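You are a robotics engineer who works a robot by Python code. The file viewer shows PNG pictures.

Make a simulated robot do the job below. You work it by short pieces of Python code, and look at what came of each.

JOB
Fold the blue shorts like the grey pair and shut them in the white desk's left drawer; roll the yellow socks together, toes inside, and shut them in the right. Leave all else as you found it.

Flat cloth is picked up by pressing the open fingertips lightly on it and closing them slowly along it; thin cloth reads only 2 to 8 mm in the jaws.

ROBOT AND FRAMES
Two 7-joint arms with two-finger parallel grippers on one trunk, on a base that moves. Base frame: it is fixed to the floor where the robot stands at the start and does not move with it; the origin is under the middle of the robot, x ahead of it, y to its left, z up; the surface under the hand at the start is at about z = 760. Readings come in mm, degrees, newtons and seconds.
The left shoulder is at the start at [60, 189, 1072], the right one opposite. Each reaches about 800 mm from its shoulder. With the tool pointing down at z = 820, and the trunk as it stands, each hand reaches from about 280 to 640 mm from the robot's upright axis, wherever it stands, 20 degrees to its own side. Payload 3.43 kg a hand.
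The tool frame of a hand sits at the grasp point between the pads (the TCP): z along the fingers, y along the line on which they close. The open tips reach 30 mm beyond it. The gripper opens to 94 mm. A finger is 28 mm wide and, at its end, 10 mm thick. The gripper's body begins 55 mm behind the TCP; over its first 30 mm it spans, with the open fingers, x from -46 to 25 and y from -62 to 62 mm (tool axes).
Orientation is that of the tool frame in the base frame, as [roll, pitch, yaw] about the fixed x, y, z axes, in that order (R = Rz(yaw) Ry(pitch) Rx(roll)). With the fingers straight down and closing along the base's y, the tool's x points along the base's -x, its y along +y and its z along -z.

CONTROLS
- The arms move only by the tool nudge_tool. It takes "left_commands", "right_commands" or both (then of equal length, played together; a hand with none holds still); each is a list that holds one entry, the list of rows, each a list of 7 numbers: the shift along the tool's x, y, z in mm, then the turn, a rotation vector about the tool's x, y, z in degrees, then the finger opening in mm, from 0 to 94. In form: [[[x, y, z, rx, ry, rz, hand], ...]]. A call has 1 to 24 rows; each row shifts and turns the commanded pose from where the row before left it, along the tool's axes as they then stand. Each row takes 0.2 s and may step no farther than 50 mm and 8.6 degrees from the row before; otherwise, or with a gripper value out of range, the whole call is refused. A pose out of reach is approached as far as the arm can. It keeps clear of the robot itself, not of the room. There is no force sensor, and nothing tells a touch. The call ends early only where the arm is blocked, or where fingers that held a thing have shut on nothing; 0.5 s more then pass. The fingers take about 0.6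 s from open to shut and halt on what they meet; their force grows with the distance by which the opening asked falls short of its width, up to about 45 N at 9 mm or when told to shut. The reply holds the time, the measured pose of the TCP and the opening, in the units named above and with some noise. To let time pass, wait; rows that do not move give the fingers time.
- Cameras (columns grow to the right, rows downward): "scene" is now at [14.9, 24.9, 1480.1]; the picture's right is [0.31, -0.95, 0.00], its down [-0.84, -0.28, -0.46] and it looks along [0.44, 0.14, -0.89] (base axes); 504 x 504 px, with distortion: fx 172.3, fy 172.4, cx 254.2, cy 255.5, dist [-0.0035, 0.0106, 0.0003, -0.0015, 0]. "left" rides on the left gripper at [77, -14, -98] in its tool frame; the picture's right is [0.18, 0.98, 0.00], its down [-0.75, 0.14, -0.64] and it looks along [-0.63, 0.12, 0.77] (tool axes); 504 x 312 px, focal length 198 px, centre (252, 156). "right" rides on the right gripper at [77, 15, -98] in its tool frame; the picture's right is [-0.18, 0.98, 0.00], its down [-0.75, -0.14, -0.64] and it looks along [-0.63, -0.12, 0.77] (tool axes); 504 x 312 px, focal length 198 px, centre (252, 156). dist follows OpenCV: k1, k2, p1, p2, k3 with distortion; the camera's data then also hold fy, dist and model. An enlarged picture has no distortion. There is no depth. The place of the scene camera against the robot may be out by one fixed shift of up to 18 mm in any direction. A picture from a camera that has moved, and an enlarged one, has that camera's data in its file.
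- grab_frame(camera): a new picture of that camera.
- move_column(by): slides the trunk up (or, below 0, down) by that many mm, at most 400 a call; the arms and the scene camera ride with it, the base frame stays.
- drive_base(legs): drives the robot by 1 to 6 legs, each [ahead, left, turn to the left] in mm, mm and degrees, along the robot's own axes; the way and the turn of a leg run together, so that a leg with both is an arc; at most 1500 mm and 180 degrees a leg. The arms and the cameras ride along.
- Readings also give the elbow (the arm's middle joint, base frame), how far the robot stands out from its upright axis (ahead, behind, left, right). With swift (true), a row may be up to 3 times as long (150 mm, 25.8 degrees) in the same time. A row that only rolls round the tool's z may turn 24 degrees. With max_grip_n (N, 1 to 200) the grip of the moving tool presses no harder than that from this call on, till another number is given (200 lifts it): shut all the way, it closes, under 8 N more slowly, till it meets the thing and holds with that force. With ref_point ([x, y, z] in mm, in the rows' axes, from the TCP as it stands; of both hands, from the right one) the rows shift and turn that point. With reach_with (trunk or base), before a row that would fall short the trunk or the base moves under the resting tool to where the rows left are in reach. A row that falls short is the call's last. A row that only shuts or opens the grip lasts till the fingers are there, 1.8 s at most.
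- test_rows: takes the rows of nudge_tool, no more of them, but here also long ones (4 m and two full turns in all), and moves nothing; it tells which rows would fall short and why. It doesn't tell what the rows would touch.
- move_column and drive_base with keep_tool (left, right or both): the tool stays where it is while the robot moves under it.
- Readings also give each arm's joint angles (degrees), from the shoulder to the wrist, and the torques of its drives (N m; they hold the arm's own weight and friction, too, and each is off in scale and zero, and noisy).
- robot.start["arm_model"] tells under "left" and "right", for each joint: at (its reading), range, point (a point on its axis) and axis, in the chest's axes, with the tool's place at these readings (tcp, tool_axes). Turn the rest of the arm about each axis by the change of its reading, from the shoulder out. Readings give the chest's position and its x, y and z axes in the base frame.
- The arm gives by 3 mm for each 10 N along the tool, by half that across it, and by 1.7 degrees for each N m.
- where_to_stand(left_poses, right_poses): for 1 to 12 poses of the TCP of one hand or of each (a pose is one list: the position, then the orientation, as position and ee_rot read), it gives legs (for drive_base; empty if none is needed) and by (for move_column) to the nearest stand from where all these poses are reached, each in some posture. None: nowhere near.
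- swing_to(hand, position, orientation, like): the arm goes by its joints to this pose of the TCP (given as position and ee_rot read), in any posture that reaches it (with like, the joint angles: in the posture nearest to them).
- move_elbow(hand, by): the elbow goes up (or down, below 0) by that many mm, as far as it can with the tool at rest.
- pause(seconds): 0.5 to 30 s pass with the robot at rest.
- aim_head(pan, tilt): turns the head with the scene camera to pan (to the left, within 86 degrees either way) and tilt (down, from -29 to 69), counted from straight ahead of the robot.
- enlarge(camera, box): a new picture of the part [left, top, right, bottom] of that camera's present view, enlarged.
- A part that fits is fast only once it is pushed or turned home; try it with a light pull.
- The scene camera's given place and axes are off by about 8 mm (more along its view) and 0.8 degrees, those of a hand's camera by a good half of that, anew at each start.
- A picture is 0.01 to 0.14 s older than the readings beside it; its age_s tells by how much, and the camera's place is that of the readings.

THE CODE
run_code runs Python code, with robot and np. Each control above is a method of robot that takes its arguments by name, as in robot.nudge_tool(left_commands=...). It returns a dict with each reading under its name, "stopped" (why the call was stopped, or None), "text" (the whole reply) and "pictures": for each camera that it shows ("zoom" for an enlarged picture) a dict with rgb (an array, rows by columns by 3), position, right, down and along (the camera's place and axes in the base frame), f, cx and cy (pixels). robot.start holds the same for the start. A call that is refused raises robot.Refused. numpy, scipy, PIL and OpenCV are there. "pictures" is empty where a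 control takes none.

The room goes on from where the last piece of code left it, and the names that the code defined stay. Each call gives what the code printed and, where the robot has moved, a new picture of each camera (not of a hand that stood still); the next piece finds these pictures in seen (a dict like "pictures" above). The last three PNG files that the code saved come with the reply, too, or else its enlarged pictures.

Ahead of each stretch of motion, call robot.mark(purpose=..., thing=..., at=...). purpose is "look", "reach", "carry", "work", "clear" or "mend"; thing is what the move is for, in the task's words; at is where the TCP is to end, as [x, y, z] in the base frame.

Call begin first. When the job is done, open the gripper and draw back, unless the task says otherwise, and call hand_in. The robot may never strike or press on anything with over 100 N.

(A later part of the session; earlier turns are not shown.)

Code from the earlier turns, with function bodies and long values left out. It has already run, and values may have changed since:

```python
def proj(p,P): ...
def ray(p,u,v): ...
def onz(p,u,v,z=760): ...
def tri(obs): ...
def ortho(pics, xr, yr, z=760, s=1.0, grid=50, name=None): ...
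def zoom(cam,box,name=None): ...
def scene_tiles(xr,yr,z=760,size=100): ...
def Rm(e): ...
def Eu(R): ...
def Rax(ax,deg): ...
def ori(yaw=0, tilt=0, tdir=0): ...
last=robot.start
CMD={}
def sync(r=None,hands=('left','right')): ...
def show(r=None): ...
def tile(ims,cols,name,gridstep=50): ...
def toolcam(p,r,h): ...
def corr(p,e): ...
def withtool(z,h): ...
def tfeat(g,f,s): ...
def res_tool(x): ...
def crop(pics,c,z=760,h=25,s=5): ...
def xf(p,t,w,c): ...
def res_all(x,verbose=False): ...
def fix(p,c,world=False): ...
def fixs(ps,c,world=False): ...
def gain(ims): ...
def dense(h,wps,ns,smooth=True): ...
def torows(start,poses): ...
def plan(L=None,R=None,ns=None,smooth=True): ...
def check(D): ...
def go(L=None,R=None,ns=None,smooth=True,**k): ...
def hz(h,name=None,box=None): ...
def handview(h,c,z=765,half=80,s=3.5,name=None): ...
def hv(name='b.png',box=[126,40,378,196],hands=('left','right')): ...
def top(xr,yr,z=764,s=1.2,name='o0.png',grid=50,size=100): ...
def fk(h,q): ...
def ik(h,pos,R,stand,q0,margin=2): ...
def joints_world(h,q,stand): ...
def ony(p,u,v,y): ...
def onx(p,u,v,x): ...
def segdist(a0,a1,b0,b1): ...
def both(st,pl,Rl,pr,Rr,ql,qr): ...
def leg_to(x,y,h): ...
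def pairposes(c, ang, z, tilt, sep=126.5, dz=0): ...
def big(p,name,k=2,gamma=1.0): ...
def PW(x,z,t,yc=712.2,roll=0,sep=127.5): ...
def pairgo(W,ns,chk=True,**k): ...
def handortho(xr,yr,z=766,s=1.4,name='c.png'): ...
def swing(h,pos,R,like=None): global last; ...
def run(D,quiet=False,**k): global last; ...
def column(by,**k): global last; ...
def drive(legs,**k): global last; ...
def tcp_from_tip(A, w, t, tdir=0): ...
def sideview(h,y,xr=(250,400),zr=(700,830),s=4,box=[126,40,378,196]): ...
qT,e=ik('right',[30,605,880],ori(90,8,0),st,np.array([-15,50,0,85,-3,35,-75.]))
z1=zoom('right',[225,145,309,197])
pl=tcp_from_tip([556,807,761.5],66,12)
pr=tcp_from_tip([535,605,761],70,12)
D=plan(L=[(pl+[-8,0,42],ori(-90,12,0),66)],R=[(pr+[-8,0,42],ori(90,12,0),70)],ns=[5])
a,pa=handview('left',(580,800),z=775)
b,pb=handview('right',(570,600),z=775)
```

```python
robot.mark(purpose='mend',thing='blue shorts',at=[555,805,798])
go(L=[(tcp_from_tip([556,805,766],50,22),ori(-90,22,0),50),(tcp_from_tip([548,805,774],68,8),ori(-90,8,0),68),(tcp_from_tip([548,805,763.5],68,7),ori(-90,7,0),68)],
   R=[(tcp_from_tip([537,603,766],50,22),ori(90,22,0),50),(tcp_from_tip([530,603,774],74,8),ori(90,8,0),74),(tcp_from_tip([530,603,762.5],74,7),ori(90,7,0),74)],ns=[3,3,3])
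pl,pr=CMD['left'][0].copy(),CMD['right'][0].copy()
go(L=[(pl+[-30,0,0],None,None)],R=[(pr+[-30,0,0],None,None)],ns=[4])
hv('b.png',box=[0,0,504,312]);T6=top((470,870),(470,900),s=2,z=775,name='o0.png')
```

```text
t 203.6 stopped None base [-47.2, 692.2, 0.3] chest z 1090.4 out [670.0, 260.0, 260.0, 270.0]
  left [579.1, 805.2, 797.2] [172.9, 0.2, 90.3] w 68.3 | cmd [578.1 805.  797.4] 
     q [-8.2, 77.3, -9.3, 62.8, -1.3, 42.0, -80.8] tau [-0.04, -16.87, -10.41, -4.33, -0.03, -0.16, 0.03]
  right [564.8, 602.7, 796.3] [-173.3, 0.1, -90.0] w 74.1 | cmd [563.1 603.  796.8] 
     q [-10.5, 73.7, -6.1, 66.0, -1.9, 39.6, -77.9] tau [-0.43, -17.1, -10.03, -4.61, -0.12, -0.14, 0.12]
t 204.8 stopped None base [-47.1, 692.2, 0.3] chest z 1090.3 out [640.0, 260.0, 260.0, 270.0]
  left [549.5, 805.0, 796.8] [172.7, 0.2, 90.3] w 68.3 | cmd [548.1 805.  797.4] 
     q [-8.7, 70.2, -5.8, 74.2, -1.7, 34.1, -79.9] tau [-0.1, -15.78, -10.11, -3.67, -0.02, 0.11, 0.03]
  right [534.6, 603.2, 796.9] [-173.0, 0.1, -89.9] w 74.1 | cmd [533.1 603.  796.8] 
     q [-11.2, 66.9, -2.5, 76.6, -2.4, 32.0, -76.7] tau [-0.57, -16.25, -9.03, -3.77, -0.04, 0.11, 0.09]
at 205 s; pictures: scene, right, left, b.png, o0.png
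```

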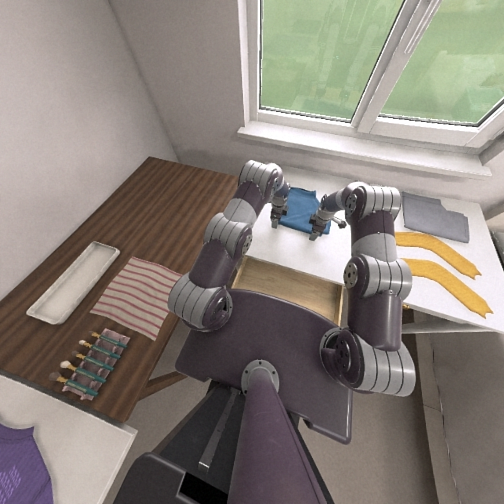

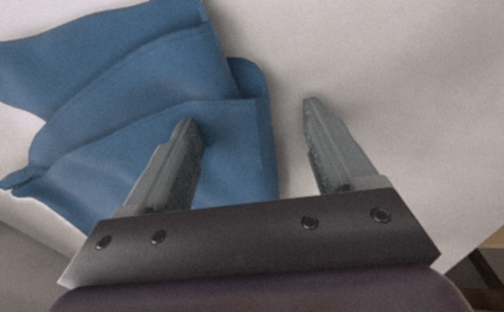

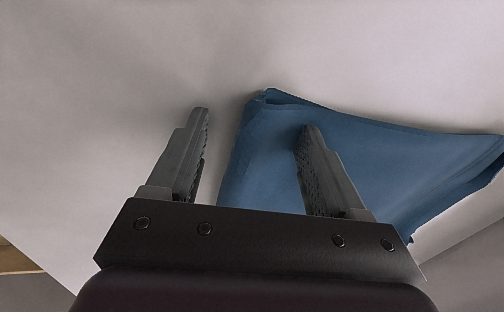

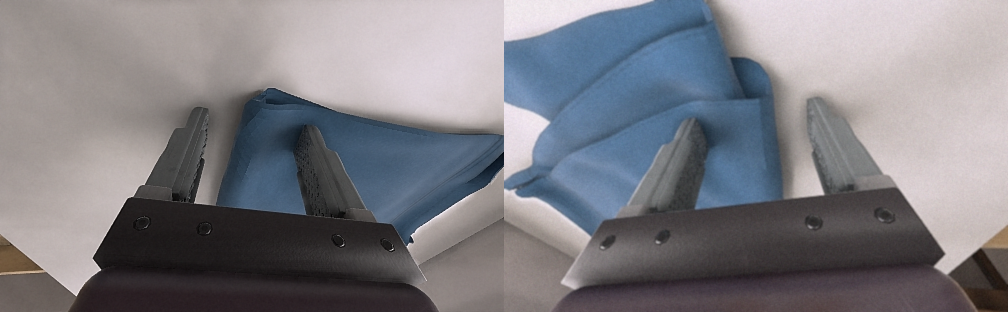

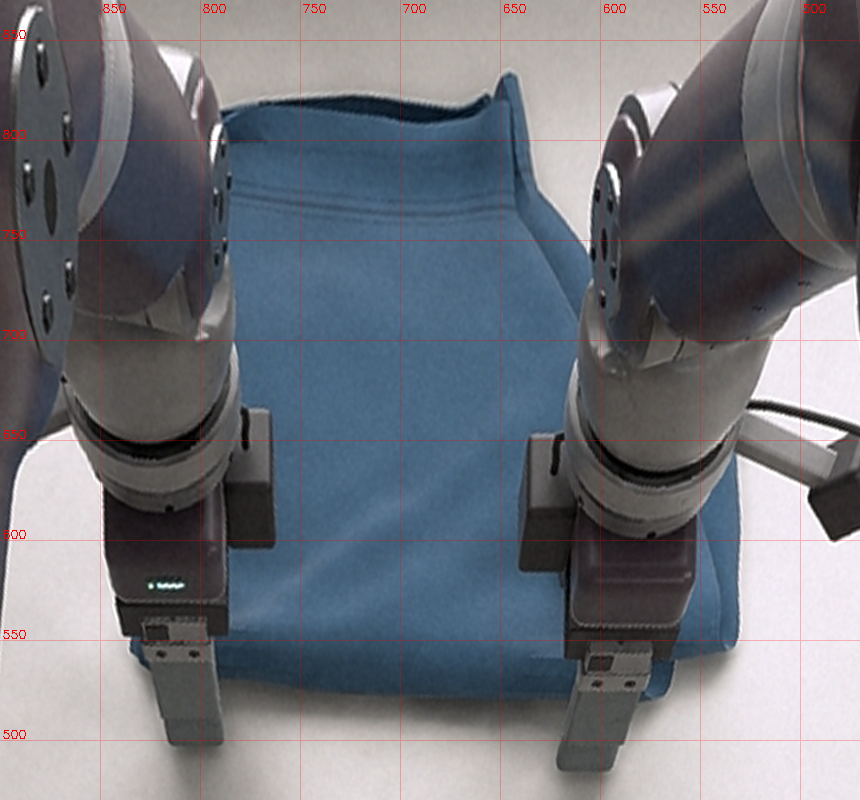

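```python
def tcp_from_upper(U,w,t,tdir=0):
    h=np.array([np.cos(np.radians(tdir)),np.sin(np.radians(tdir)),0]);z=np.array([0,0,1.]);s,c_=np.sin(np.radians(t)),np.cos(np.radians(t))
    return tcp_from_tip(np.array(U,float)-w*(h*c_+z*s),w,t,tdir)
robot.mark(purpose='work',thing='blue shorts',at=[572,805,800])
UL=[586,805,771.5];UR=[574,603,771]
go(L=[(tcp_from_upper(UL,50,5),ori(-90,5,0),50),(tcp_from_upper(UL,14,12),ori(-90,12,0),14),(None,None,0)],
   R=[(tcp_from_upper(UR,54,5),ori(90,5,0),54),(tcp_from_upper(UR,14,12),ori(90,12,0),14),(None,None,0)],ns=[3,7,1],smooth=False,max_grip_n=15)
hv('a.png')
robot.mark(purpose='carry',thing='blue shorts',at=[470,805,825])
pl,pr=CMD['left'][0].copy(),CMD['right'][0].copy()
go(L=[(pl+[-15,0,18],None,0),(pl+[-105,0,25],None,0)],R=[(pr+[-15,0,18],None,0),(pr+[-100,0,25],None,0)],ns=[2,5])
hv('b.png',box=[0,0,504,312]);handortho((400,800),(470,900),z=772,s=1.4)
```

```text
t 210.1 stopped None base [-47.2, 692.2, 0.3] chest z 1090.5 out [650.0, 260.0, 260.0, 270.0]
  left [574.3, 804.8, 799.9] [168.1, 0.2, 89.9] w 13.3 | cmd [572.9 805.  799.4] 
     q [-8.5, 71.9, -6.2, 70.7, -2.8, 31.7, -79.5] tau [0.82, -15.29, -9.06, -3.24, -0.16, -0.12, -0.02]
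  right [561.2, 602.9, 798.7] [-167.9, 0.3, -89.8] w 15.0 | cmd [560.9 603.  798.9] 
     q [-10.9, 68.6, -2.8, 73.3, -4.2, 28.9, -75.6] tau [0.2, -15.78, -9.14, -4.66, -0.16, -0.12, 0.08]
t 212.6 stopped None base [-47.2, 692.2, 0.3] chest z 1090.4 out [550.0, 260.0, 260.0, 270.0]
  left [469.1, 805.5, 824.1] [168.2, -0.1, 90.0] w 11.6 | cmd [467.9 805.  824.4] 
     q [-10.7, 50.6, 3.5, 100.8, -9.6, 13.5, -70.5] tau [0.67, -14.19, -8.69, -2.9, -0.05, 0.03, -0.04]
  right [461.8, 603.3, 823.5] [-168.0, 0.0, -89.8] w 11.2 | cmd [460.9 603.  823.9] 
     q [-13.7, 48.8, 6.5, 100.2, -12.8, 13.0, -64.1] tau [-0.02, -14.14, -8.97, -3.8, -0.05, -0.1, 0.02]
at 213 s; pictures: scene, right, left, a.png, b.png, c.png
```

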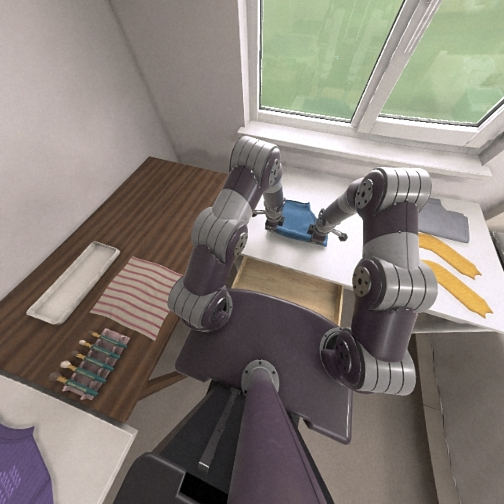

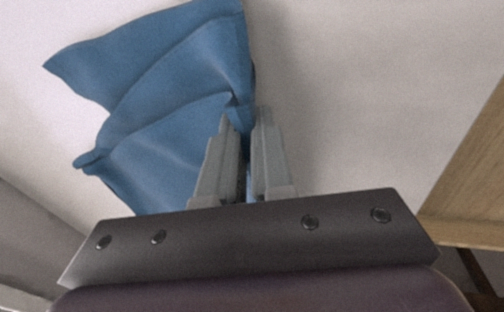

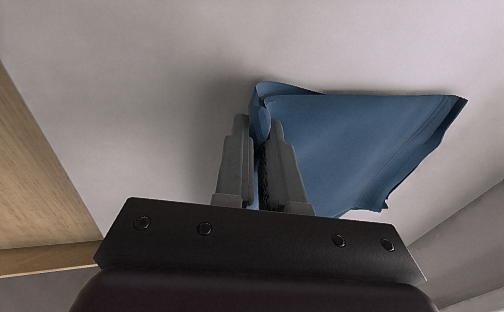

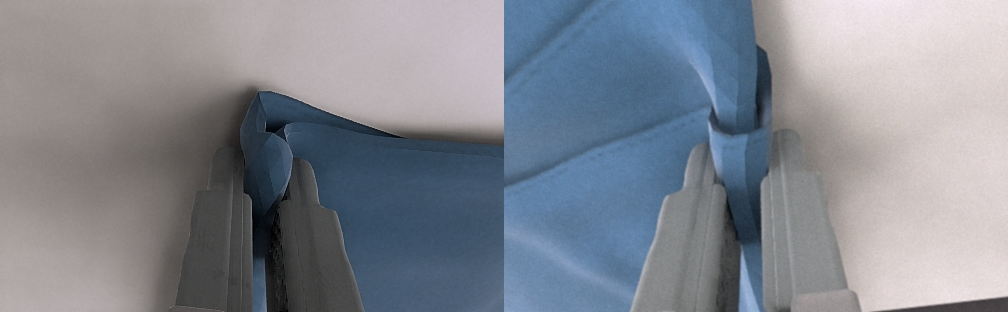

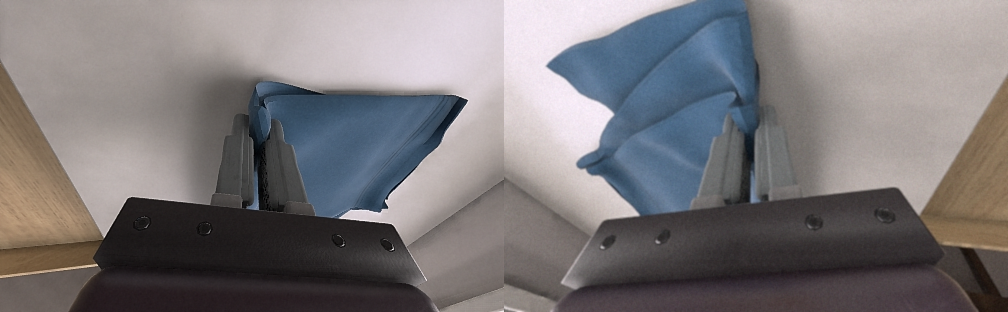

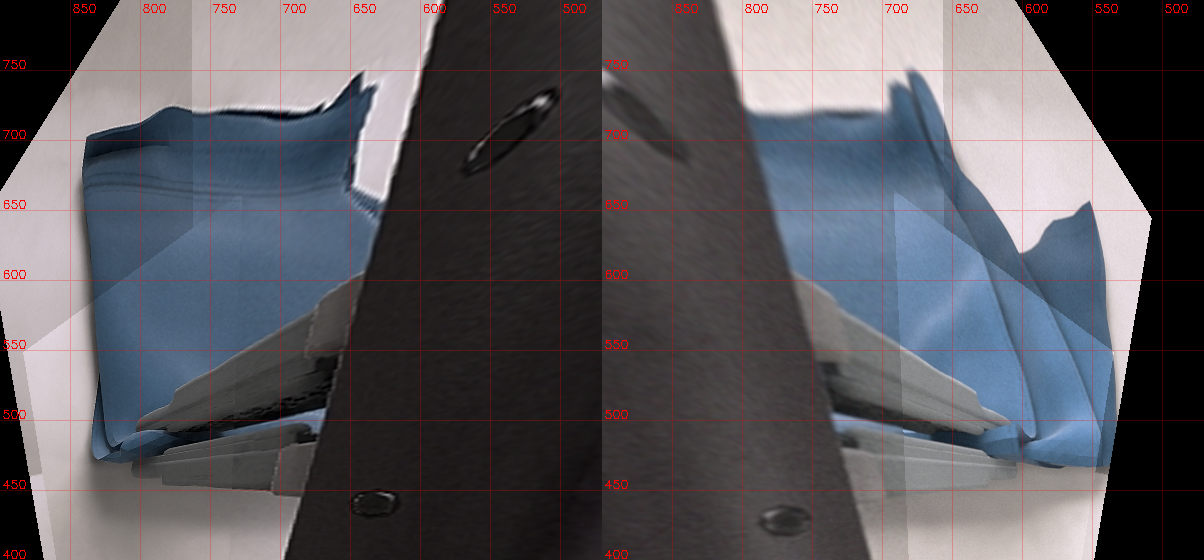

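```python
robot.mark(purpose='carry',thing='blue shorts',at=[55,783,697])
drive([leg_to(-252,670,0)])
pl,pr=CMD['left'][0].copy(),CMD['right'][0].copy();print(pl,pr)
go(L=[([235,pl[1],775],ori(-90,4,0),0),([198,pl[1],722],ori(-90,0,0),0)],R=[([229,pr[1],775],ori(90,4,0),0),([192,pr[1],722],ori(90,0,0),0)],ns=[3,4])
hv('b.png',box=[0,0,504,312]);
```

```text
t 214.6 stopped None base [-249.0, 671.6, -0.1] chest z 1090.5 out [550.0, 260.0, 260.0, 270.0]
  left [263.4, 779.4, 824.7] [168.1, -0.1, 89.5] w 11.6 | cmd [263.4 779.4 824.7] 
     q [-10.7, 50.6, 3.6, 100.8, -9.6, 13.5, -70.5] tau [0.26, -13.66, -9.16, -3.14, -0.04, -0.06, 0.0]
  right [254.9, 577.1, 823.9] [-167.9, 0.0, -90.2] w 11.2 | cmd [254.9 577.1 823.9] 
     q [-13.7, 48.8, 6.5, 100.2, -12.8, 12.9, -64.1] tau [0.0, -13.95, -9.45, -3.67, -0.03, -0.13, 0.03]
[263.4 779.4 824.7] [254.9 577.1 823.9]
t 216.7 stopped None base [-249.0, 671.6, -0.1] chest z 1090.5 out [490.0, 260.0, 270.0, 270.0]
  left [198.6, 778.9, 721.6] [179.9, 0.2, 90.0] w 11.6 | cmd [198.  779.4 722. ] 
     q [-11.3, 62.3, 8.2, 97.0, 0.8, 12.1, -79.2] tau [0.09, -14.94, -8.02, -1.59, -0.05, 0.1, 0.01]
  right [192.4, 577.4, 721.5] [179.9, 0.1, -90.0] w 11.2 | cmd [192.  577.1 722. ] 
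     q [-14.4, 61.2, 10.4, 95.7, 0.5, 12.5, -76.4] tau [-0.04, -15.19, -7.88, -1.99, 0.02, -0.03, 0.03]
at 217 s; pictures: scene, right, left, b.png
```

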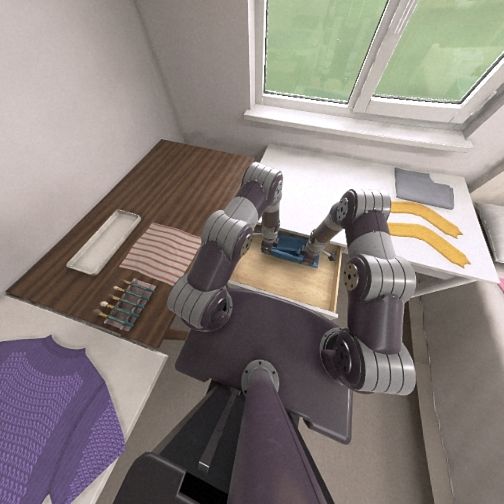

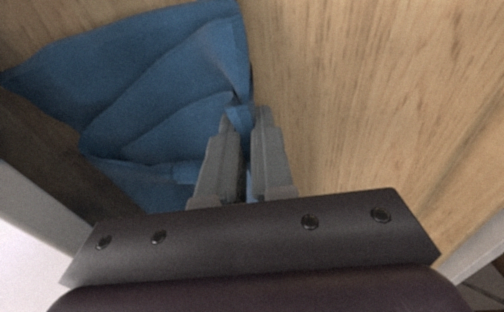

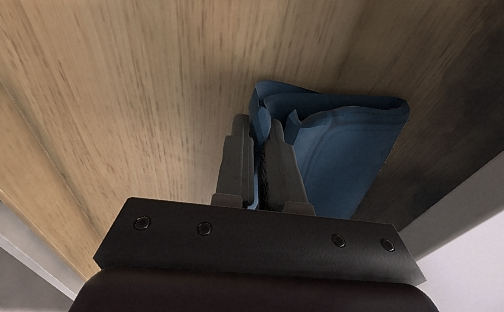

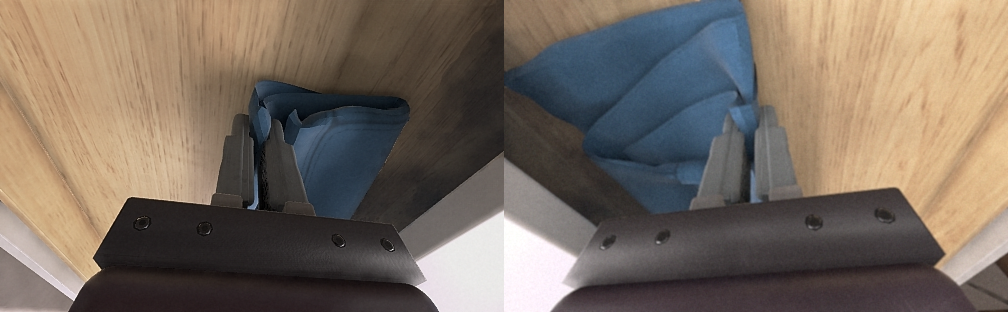

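```python
drive([[-135,0,0]])
a=zoom('left',[230,50,430,174]);b=zoom('right',[20,20,280,182]);tile([a['rgb'],b['rgb']],2,'b.png',0)
T6=top((-50,380),(400,920),z=665,s=1.8,name='o0.png')
handortho((0,350),(470,880),z=665,s=1.4)
```

```text
t 218.8 stopped None base [-384.2, 674.3, -0.3] chest z 1090.1 out [490.0, 260.0, 270.0, 270.0]
  left [63.7, 780.0, 722.0] [179.8, 0.2, 90.0] w 11.6 | cmd [ 63.7 780.  722. ] 
     q [-11.2, 62.2, 8.3, 97.1, 0.8, 12.0, -79.4] tau [0.12, -13.84, -8.24, -2.06, -0.11, 0.15, 0.01]
  right [57.4, 578.2, 722.0] [-180.0, 0.2, -90.0] w 11.2 | cmd [ 57.4 578.2 722. ] 
     q [-14.4, 61.2, 10.4, 95.8, 0.7, 12.5, -76.6] tau [0.18, -13.74, -7.92, -2.32, -0.13, 0.1, 0.07]
at 219 s; pictures: scene, right, left, b.png, o0.png, c.png
```

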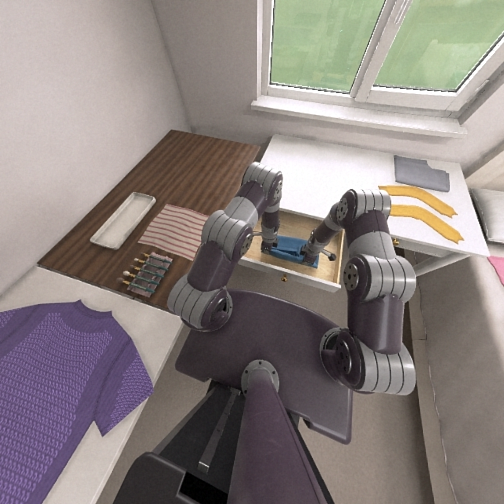

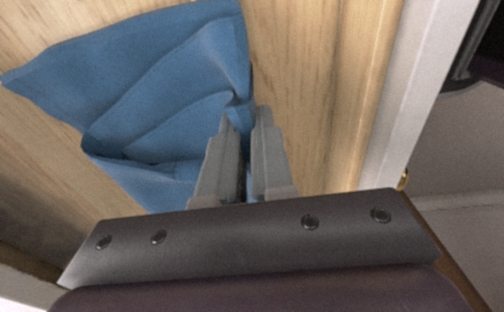

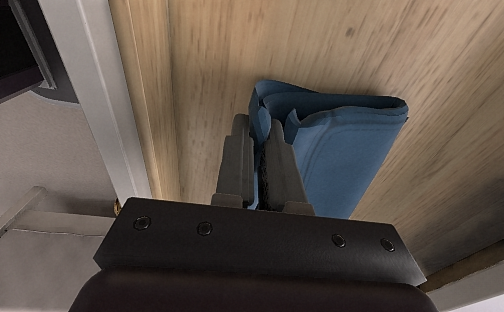

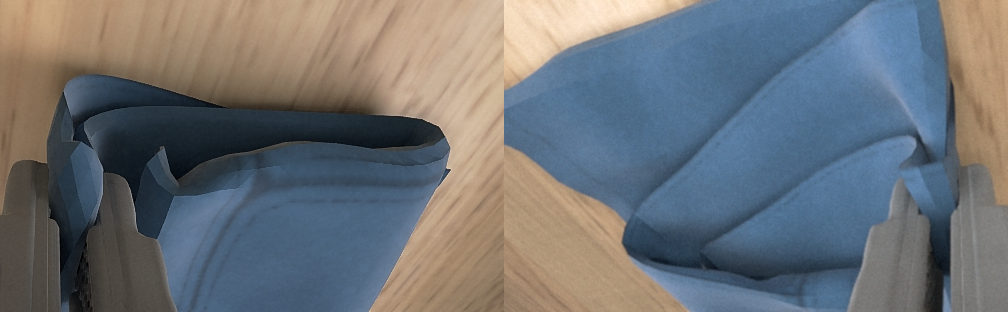

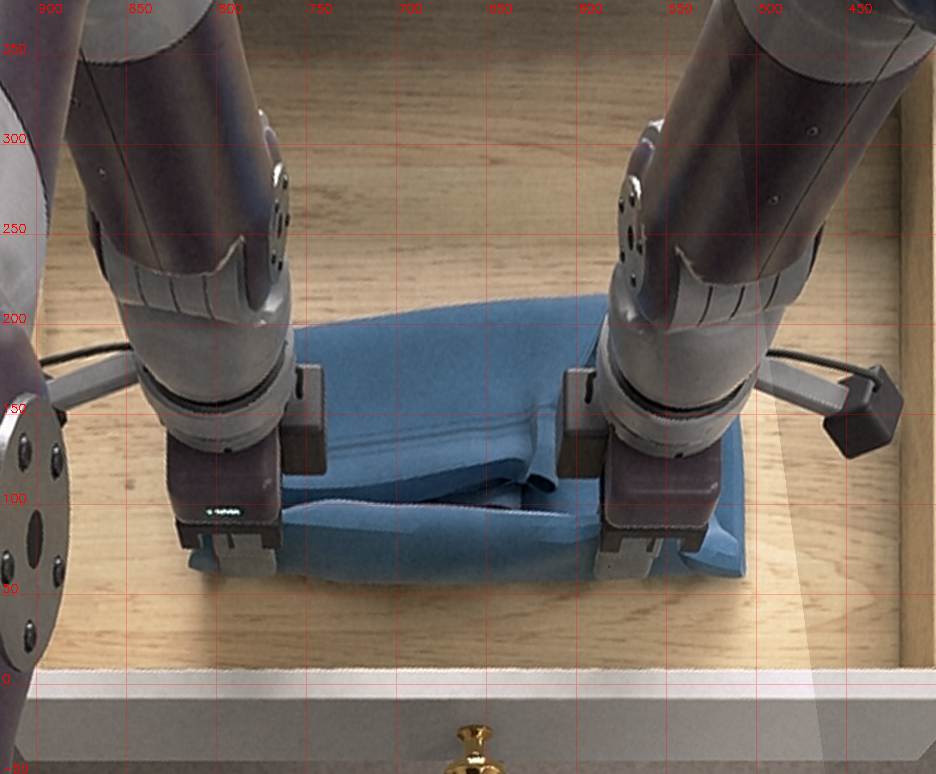

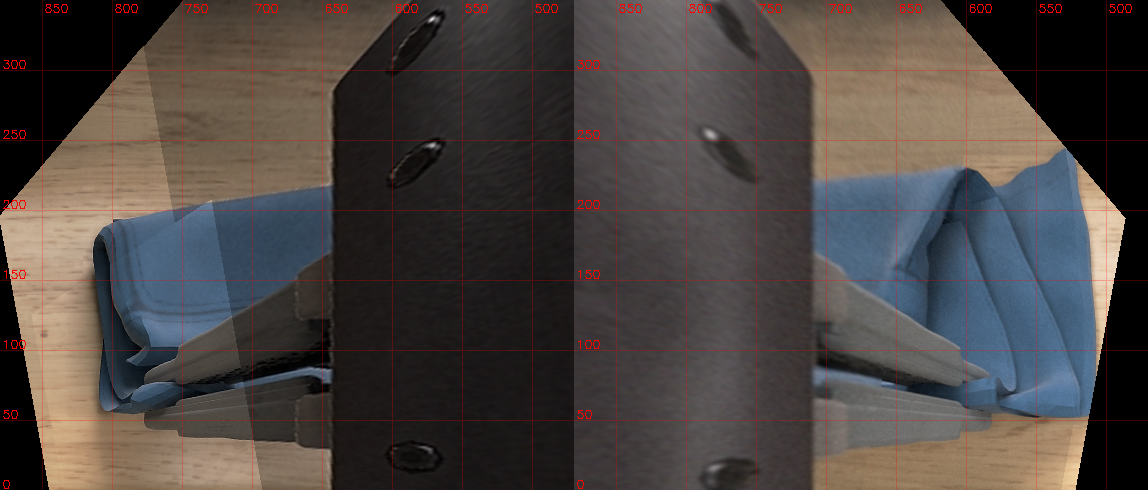

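```python
robot.mark(purpose='mend',thing='blue shorts',at=[140,780,810])
yl,yr=780,578.2
go(L=[([90,yl,772],ori(-90,0,0),0),([140,yl,812],None,0)],R=[([88,yr,772],ori(90,0,0),0),([144,yr,816],None,0)],ns=[3,4])
a=zoom('left',[150,20,430,194]);b=zoom('right',[60,0,340,174]);tile([a['rgb'],b['rgb']],2,'b.png',0)
```

```text
t 220.6 stopped None base [-384.1, 674.4, -0.3] chest z 1090.6 out [580.0, 260.0, 260.0, 270.0]
  left [140.6, 780.1, 811.9] [179.9, 0.2, 90.0] w 11.6 | cmd [140. 780. 812.] 
     q [-9.4, 58.8, 0.3, 87.4, 0.3, 33.3, -80.7] tau [0.01, -15.58, -9.61, -3.23, -0.13, 0.0, 0.05]
  right [144.7, 578.0, 815.7] [179.9, -0.1, -90.1] w 11.2 | cmd [144.  578.2 816. ] 
     q [-11.9, 58.9, 1.3, 83.9, -0.2, 35.8, -78.1] tau [-0.11, -17.19, -9.49, -3.99, -0.16, -0.1, 0.04]
at 221 s; pictures: scene, right, left, b.png
```

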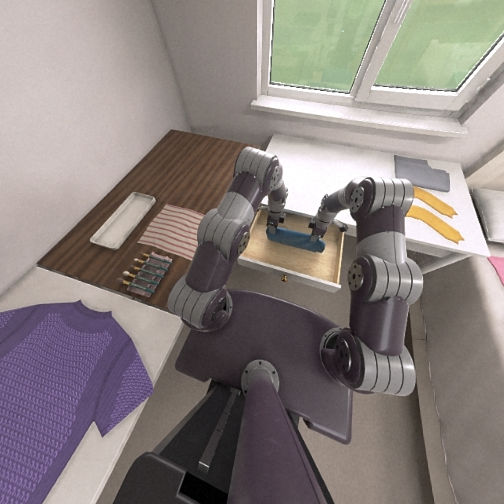

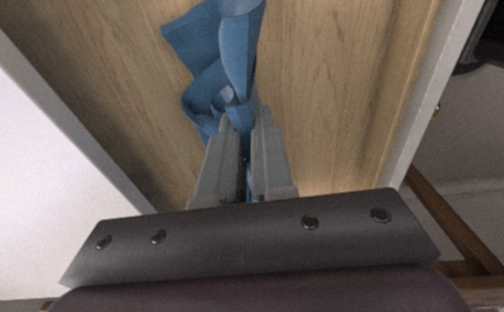

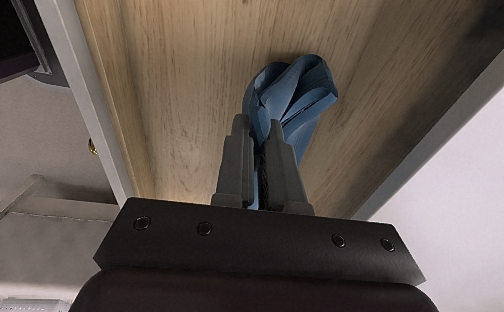

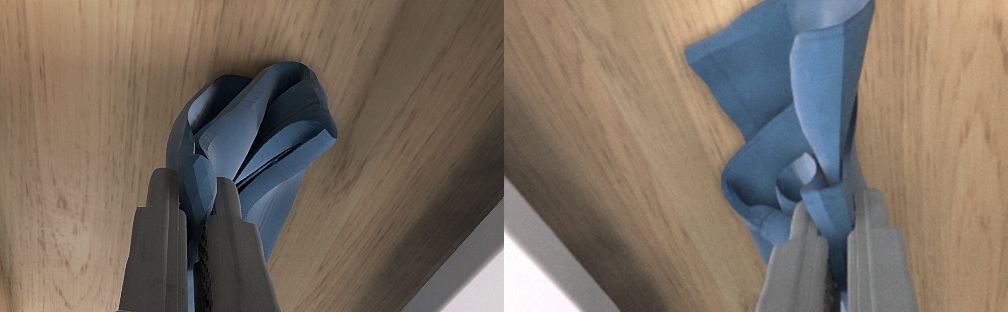

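```python
a=zoom('left',[225,40,365,160]);b=zoom('right',[140,0,300,160]);big(a,'a.png',gamma=0.8);big(b,'b.png',gamma=0.9)
c=zoom('scene',[252,200,336,284]);big(c,'c.png',gamma=0.8)
```

```text
at 221 s; pictures: a.png, b.png, c.png
```

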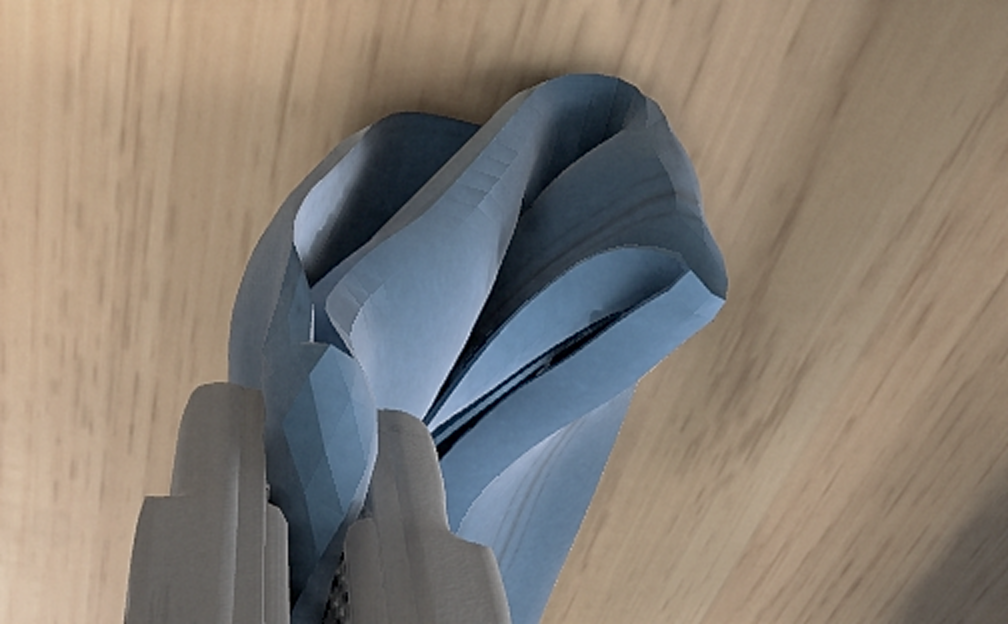

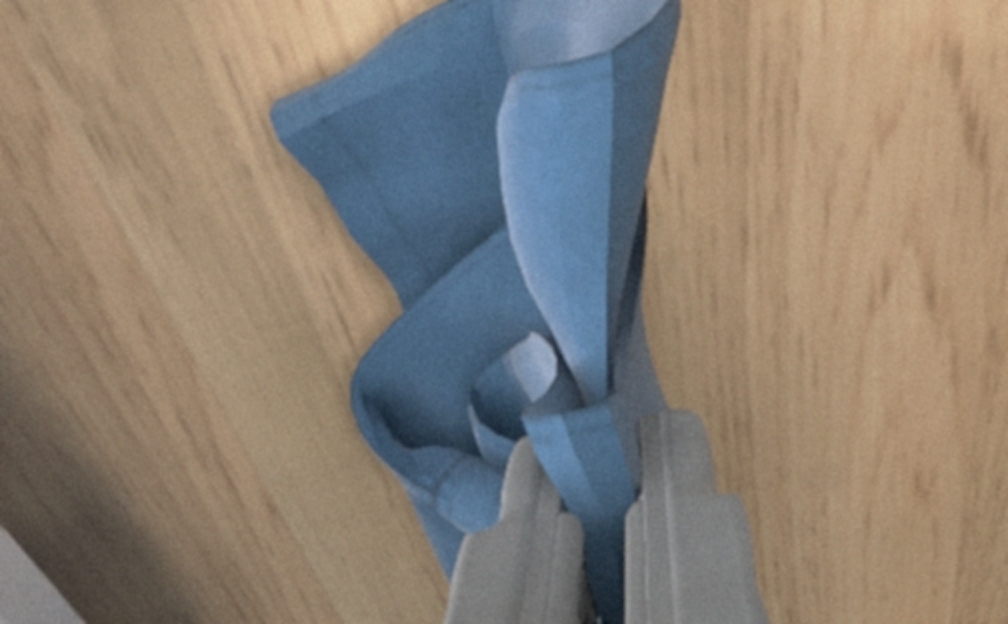

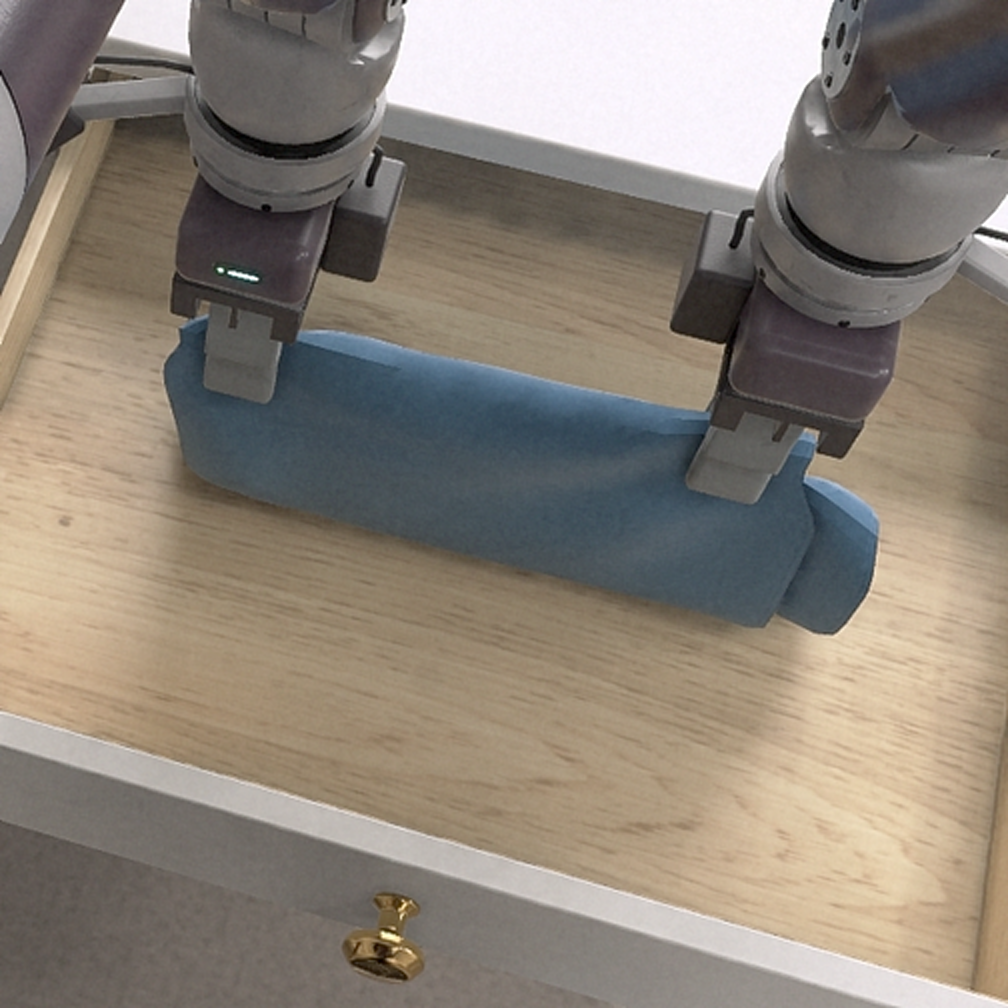

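```python
go(L=[([172,yl,848],None,0)],R=[([178,yr,852],None,0)],ns=[3])
a=zoom('left',[190,20,430,170]);b=zoom('right',[80,0,320,170]);tile([a['rgb'],b['rgb']],2,'b.png',0)
```

```text
t 221.8 stopped None base [-384.1, 674.3, -0.3] chest z 1090.6 out [610.0, 260.0, 260.0, 270.0]
  left [173.6, 780.4, 847.1] [179.9, 0.2, 89.9] w 11.6 | cmd [172. 780. 848.] 
     q [-8.7, 60.2, -3.4, 80.0, 0.3, 43.0, -81.3] tau [-0.41, -16.75, -10.0, -3.8, -0.14, 0.0, 0.08]
  right [178.8, 578.4, 851.6] [179.9, -0.2, -90.2] w 11.2 | cmd [178.  578.2 852. ] 
     q [-11.3, 61.0, -2.8, 75.7, -0.3, 46.0, -78.7] tau [-0.08, -17.5, -10.04, -4.49, -0.1, -0.15, 0.08]
at 222 s; pictures: scene, right, left, b.png
```

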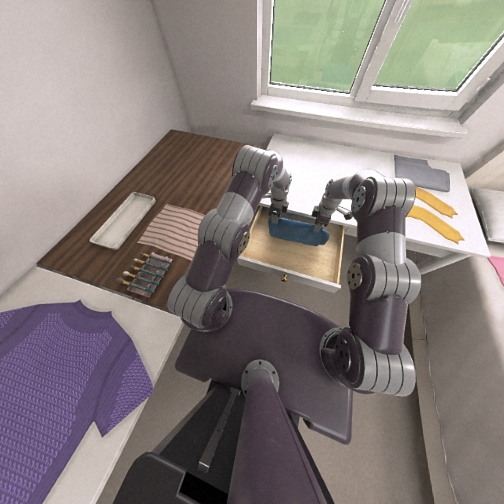

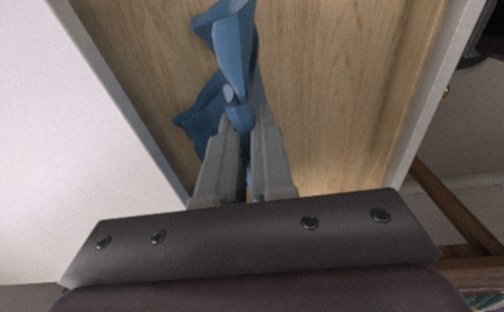

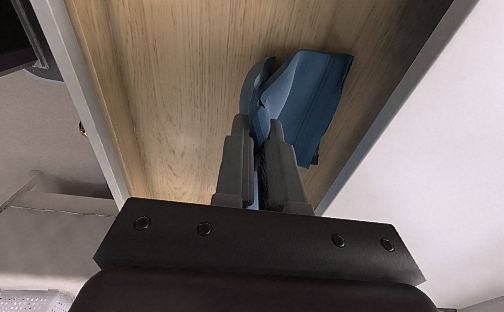

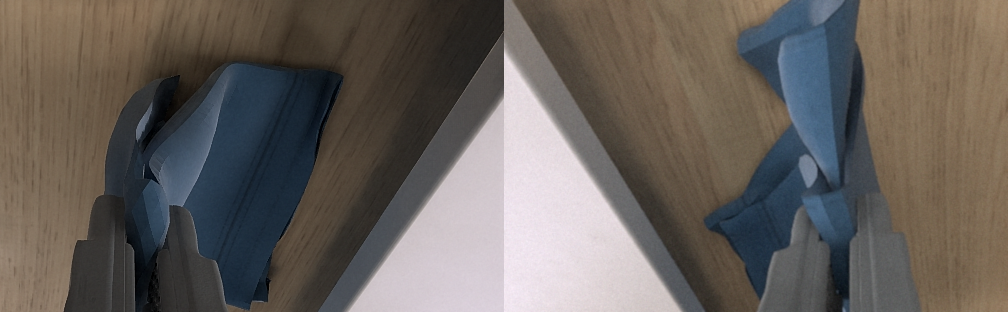

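```python
print(onz(fix(a,'left',True),341,75,660),onz(fix(b,'right',True),202,220,665))
robot.mark(purpose='carry',thing='blue shorts',at=[42,780,700])
go(L=[([130,yl,830],None,0),([72,yl,765],None,0),([44,yl,703],None,0)],R=[([132,yr,833],None,0),([70,yr,767],None,0),([40,yr,703],None,0)],ns=[3,4,4])
a=zoom('left',[200,20,504,208]);b=zoom('right',[0,0,304,188]);tile([a['rgb'],b['rgb']],2,'b.png',0)
handortho((0,350),(470,880),z=662,s=1.4)
```

```text
[296.6  816.85 660.  ] [320.32 643.04 665.  ]
t 224.8 stopped None base [-384.1, 674.3, -0.3] chest z 1090.7 out [480.0, 260.0, 270.0, 270.0]
  left [43.7, 780.4, 703.0] [179.8, 0.3, 89.9] w 11.6 | cmd [ 44. 780. 703.] 
     q [-11.8, 62.1, 13.1, 96.9, 1.5, 7.6, -79.5] tau [0.22, -12.98, -7.14, -1.54, -0.01, 0.05, 0.03]
  right [39.9, 578.5, 703.8] [180.0, 0.2, -90.0] w 11.2 | cmd [ 40.  578.2 703. ] 
     q [-15.0, 61.2, 14.9, 95.2, 1.2, 8.6, -76.4] tau [0.44, -13.41, -6.58, -1.6, 0.03, -0.03, 0.02]
at 225 s; pictures: scene, right, left, b.png, c.png
```

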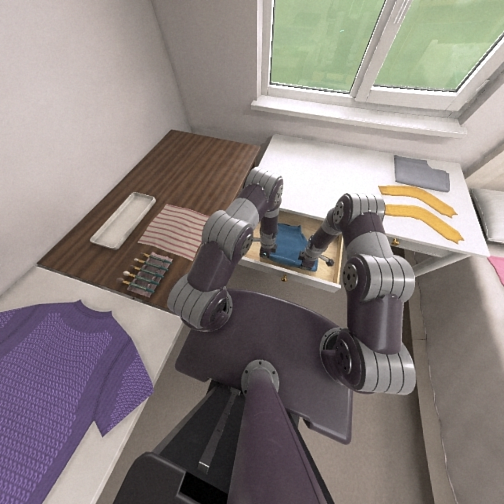

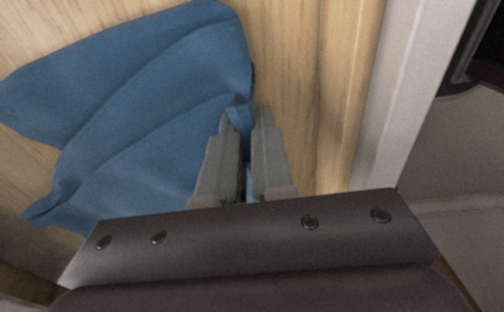

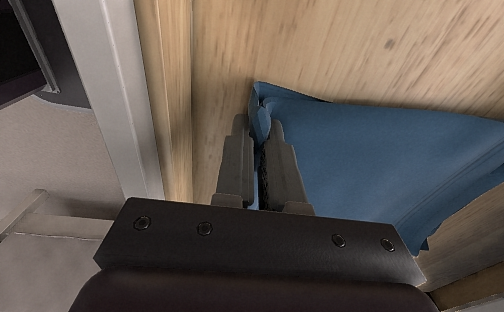

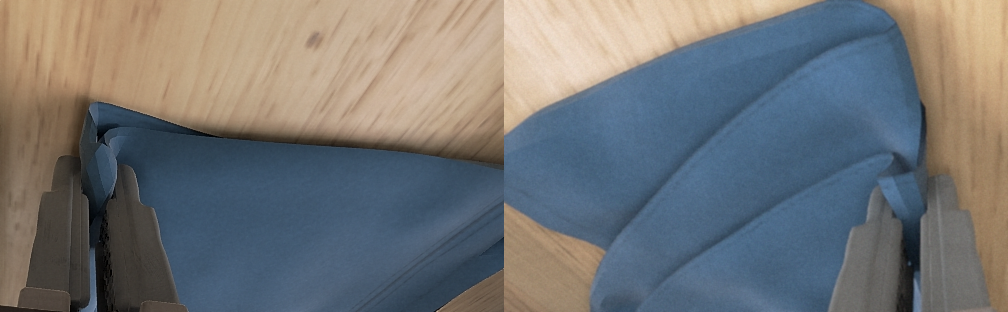

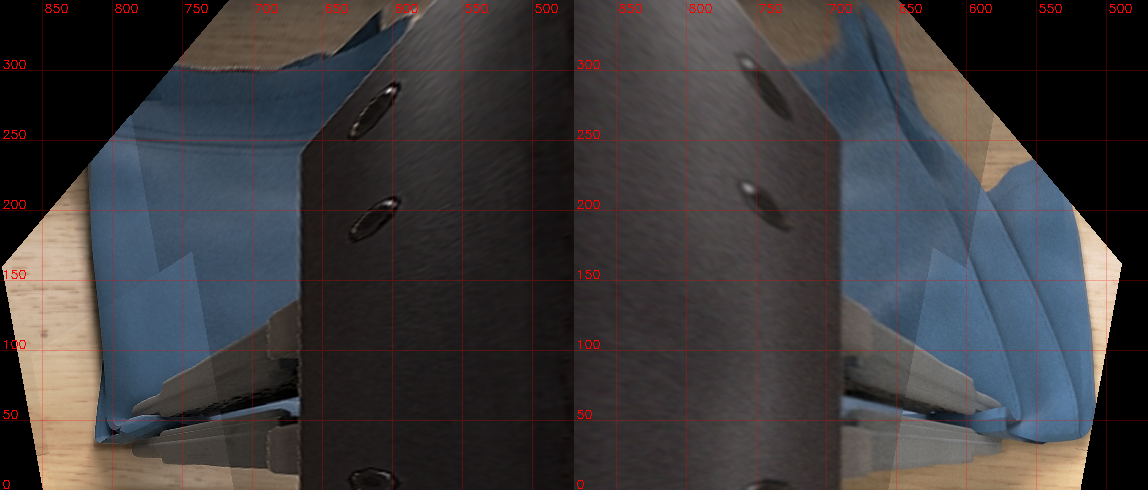

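```python
go(L=[([42,yl,694],None,0)],R=[([38,yr,694],None,0)],ns=[1],quiet=True)
robot.mark(purpose='clear',thing='blue shorts',at=[60,800,840])
go(L=[([42,yl,696],None,36),([36,yl,730],None,36),([60,850,840],None,36)],R=[([38,yr,696],None,36),([32,yr,730],None,36),([60,500,840],None,36)],ns=[2,2,5])
T6=top((-50,380),(400,920),z=662,s=1.8,name='o0.png')
c=zoom('scene',[245,200,345,300]);big(c,'c.png',gamma=0.8)
```

```text
t 227.9 stopped None base [-384.2, 674.4, -0.3] chest z 1090.4 out [500.0, 260.0, 290.0, 270.0]
  left [60.8, 850.3, 839.3] [-179.8, 0.1, 90.0] w 36.0 | cmd [ 60. 850. 840.] 
     q [-1.0, 41.5, 9.1, 107.5, 0.2, 22.0, -88.9] tau [-0.81, -12.79, -8.05, -2.46, -0.11, -0.05, 0.05]
  right [61.0, 499.8, 839.6] [179.7, 0.0, -90.0] w 36.0 | cmd [ 60. 500. 840.] 
     q [-2.9, 40.7, 11.0, 105.7, 0.0, 22.8, -87.4] tau [-0.34, -13.13, -8.29, -3.22, -0.08, -0.09, 0.11]
at 228 s; pictures: scene, right, left, o0.png, c.png
```

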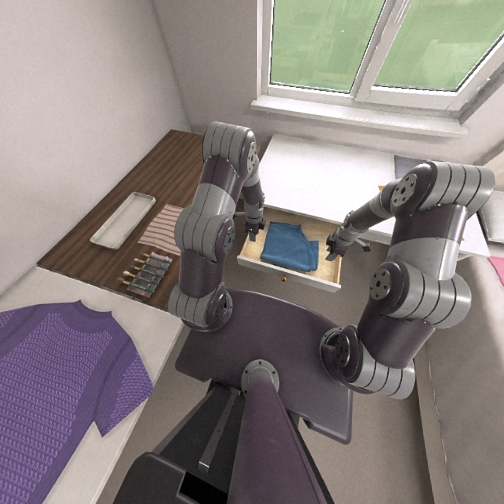

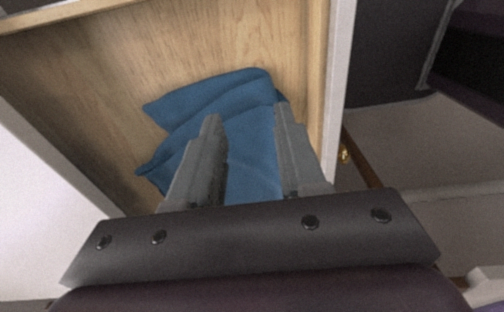

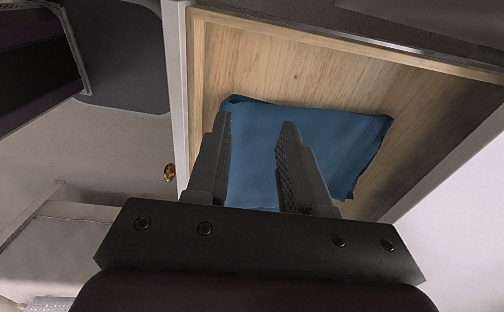

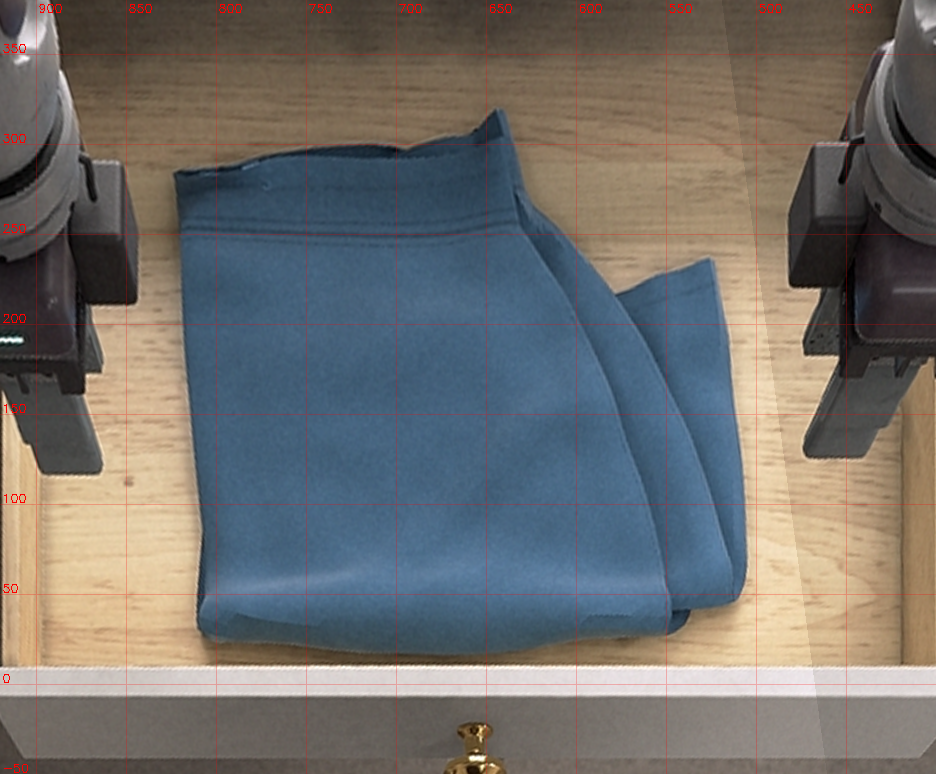

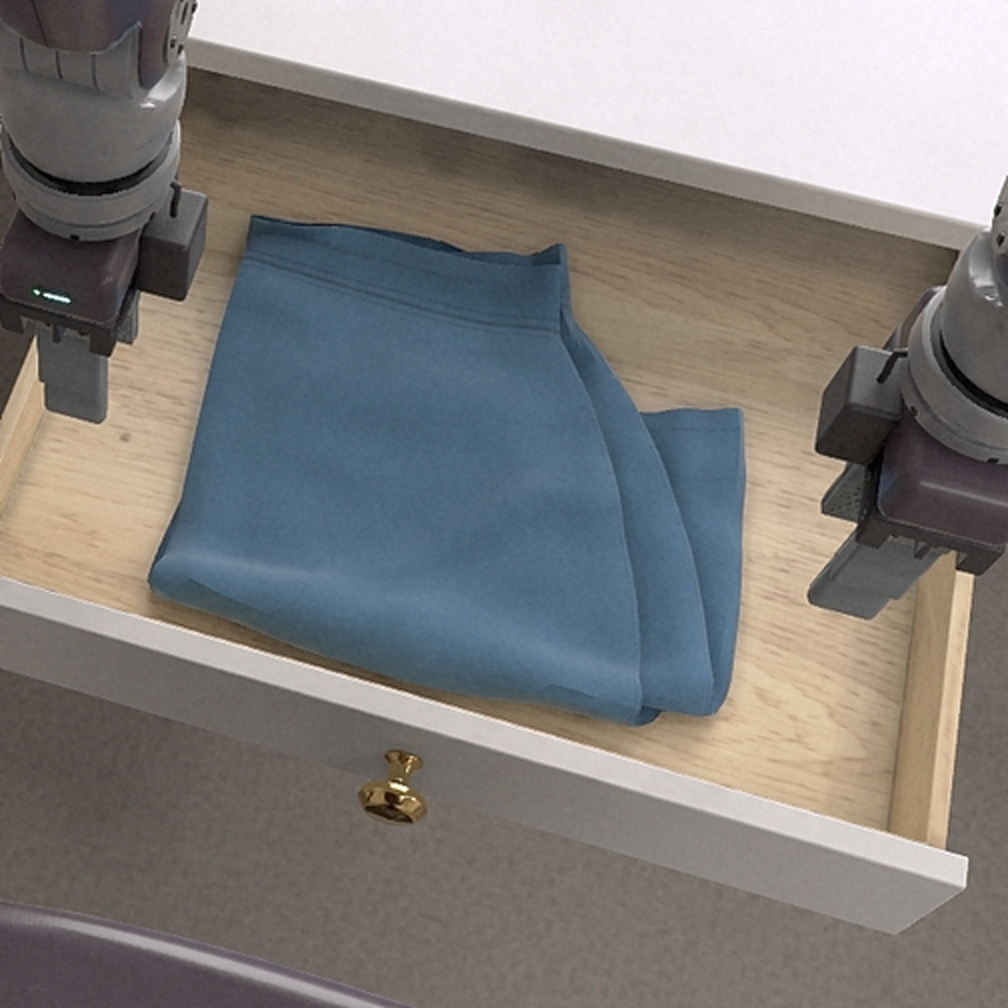

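```python
a=zoom('left',[200,70,420,206]);b=zoom('right',[110,50,330,186]);tile([a['rgb'],b['rgb']],2,'b.png',0)
def stand(): return (*last['robot x, y, heading'],last['chest position'][2])
def swingpath(h,pos,R,guess):
    st=stand();q0=np.array(last[h+'_joint angles']);q,e=ik(h,pos,R,st,np.array(guess,float));print('q',np.round(q),round(e,1))
    for f in np.linspace(0,1,7):
        J=joints_world(h,q0+(q-q0)*f,st);d=(J[-1]-J[-2]);d/=np.linalg.norm(d);print(J[-1].round(),(J[-1]+30*d).round())
    return q
q=swingpath('right',[-85,640,800],ori(0,45,0),[-45,60,25,105,35,-50,-5])
st=stand();qq=q
for x,z,t in [(-85,800,45),(-98,740,45),(-75,700,50),(100,695,60),(318,691,65)]:
    qq,e=ik('right',[x,657,z],ori(0,t,0),st,qq);print(x,np.round(qq),round(e),joints_world('right',qq,st)[[3,5]].round().tolist())
```

```text
q [-59.  43.  36. 127.  43. -62.  25.] 0.0
[ 60. 502. 841.] [ 60. 502. 811.]
[ 44. 567. 813.] [ 47. 568. 783.]
[ 18. 613. 791.] [ 24. 615. 762.]
[-12. 641. 777.] [ -3. 642. 749.]
[-42. 651. 773.] [-29. 651. 745.]
[-66. 648. 780.] [-49. 648. 755.]
[-85. 640. 800.] [-64. 640. 779.]
-85 [-62.  43.  34. 126.  46. -59.  24.] 0 [[-194.0, 723.0, 1207.0], [-230.0, 657.0, 945.0]]
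-98 [-65.  55.  37. 116.  47. -61.  29.] 0 [[-202.0, 745.0, 1140.0], [-243.0, 657.0, 885.0]]
-75 [-62.  66.  37. 105.  47. -67.  27.] 0 [[-187.0, 742.0, 1087.0], [-232.0, 657.0, 832.0]]
100 [-35.  74.  26.  87.  33. -66.   5.] 0 [[-76.0, 658.0, 1070.0], [-78.0, 657.0, 797.0]]
318 [-21. 107.  -3.  39.  37. -32. -24.] 0 [[-46.0, 590.0, 973.0], [132.0, 657.0, 778.0]]
at 228 s; pictures: b.png
```

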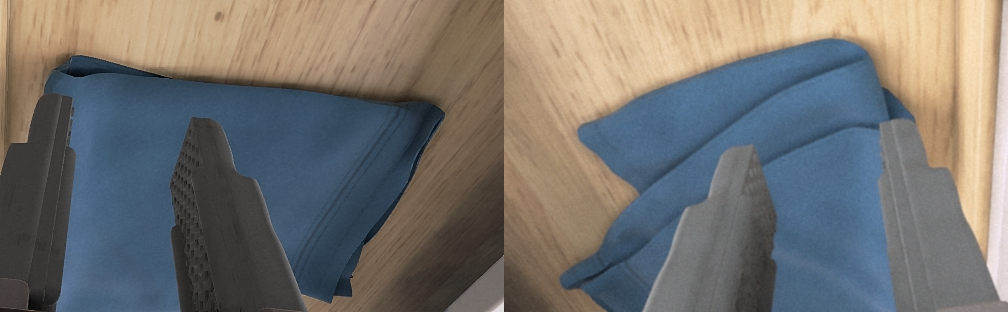

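```python
def pushpose(xk,t,y=657.5):
    s,c_=np.sin(np.radians(t)),np.cos(np.radians(t))
    return ([xk-(30*s+13.5*c_),y,680+30*c_-13.5*s],ori(0,t,0),2)
robot.mark(purpose='reach',thing='left drawer',at=[-98,657,710])
D=plan(R=[([-40,600,815],ori(40,0,0),15),([-98,657,770],ori(0,0,0),2),([-98,657.5,712],None,2),pushpose(-66,0),pushpose(160,3)],ns=[6,5,3,2,8]);check(D)
```

```text
right 24 max step 41.3 8.3
right hand would fall short: row 20, 21, 22, 23, 24 (row 20: the arm can't take that pose from this posture; short by 25.0 mm and 0.0 degrees; another posture of the arm reaches the last pose; with reach_with the robot looks for a place from which the rows are in reach)
at 228 s; pictures: scene
```

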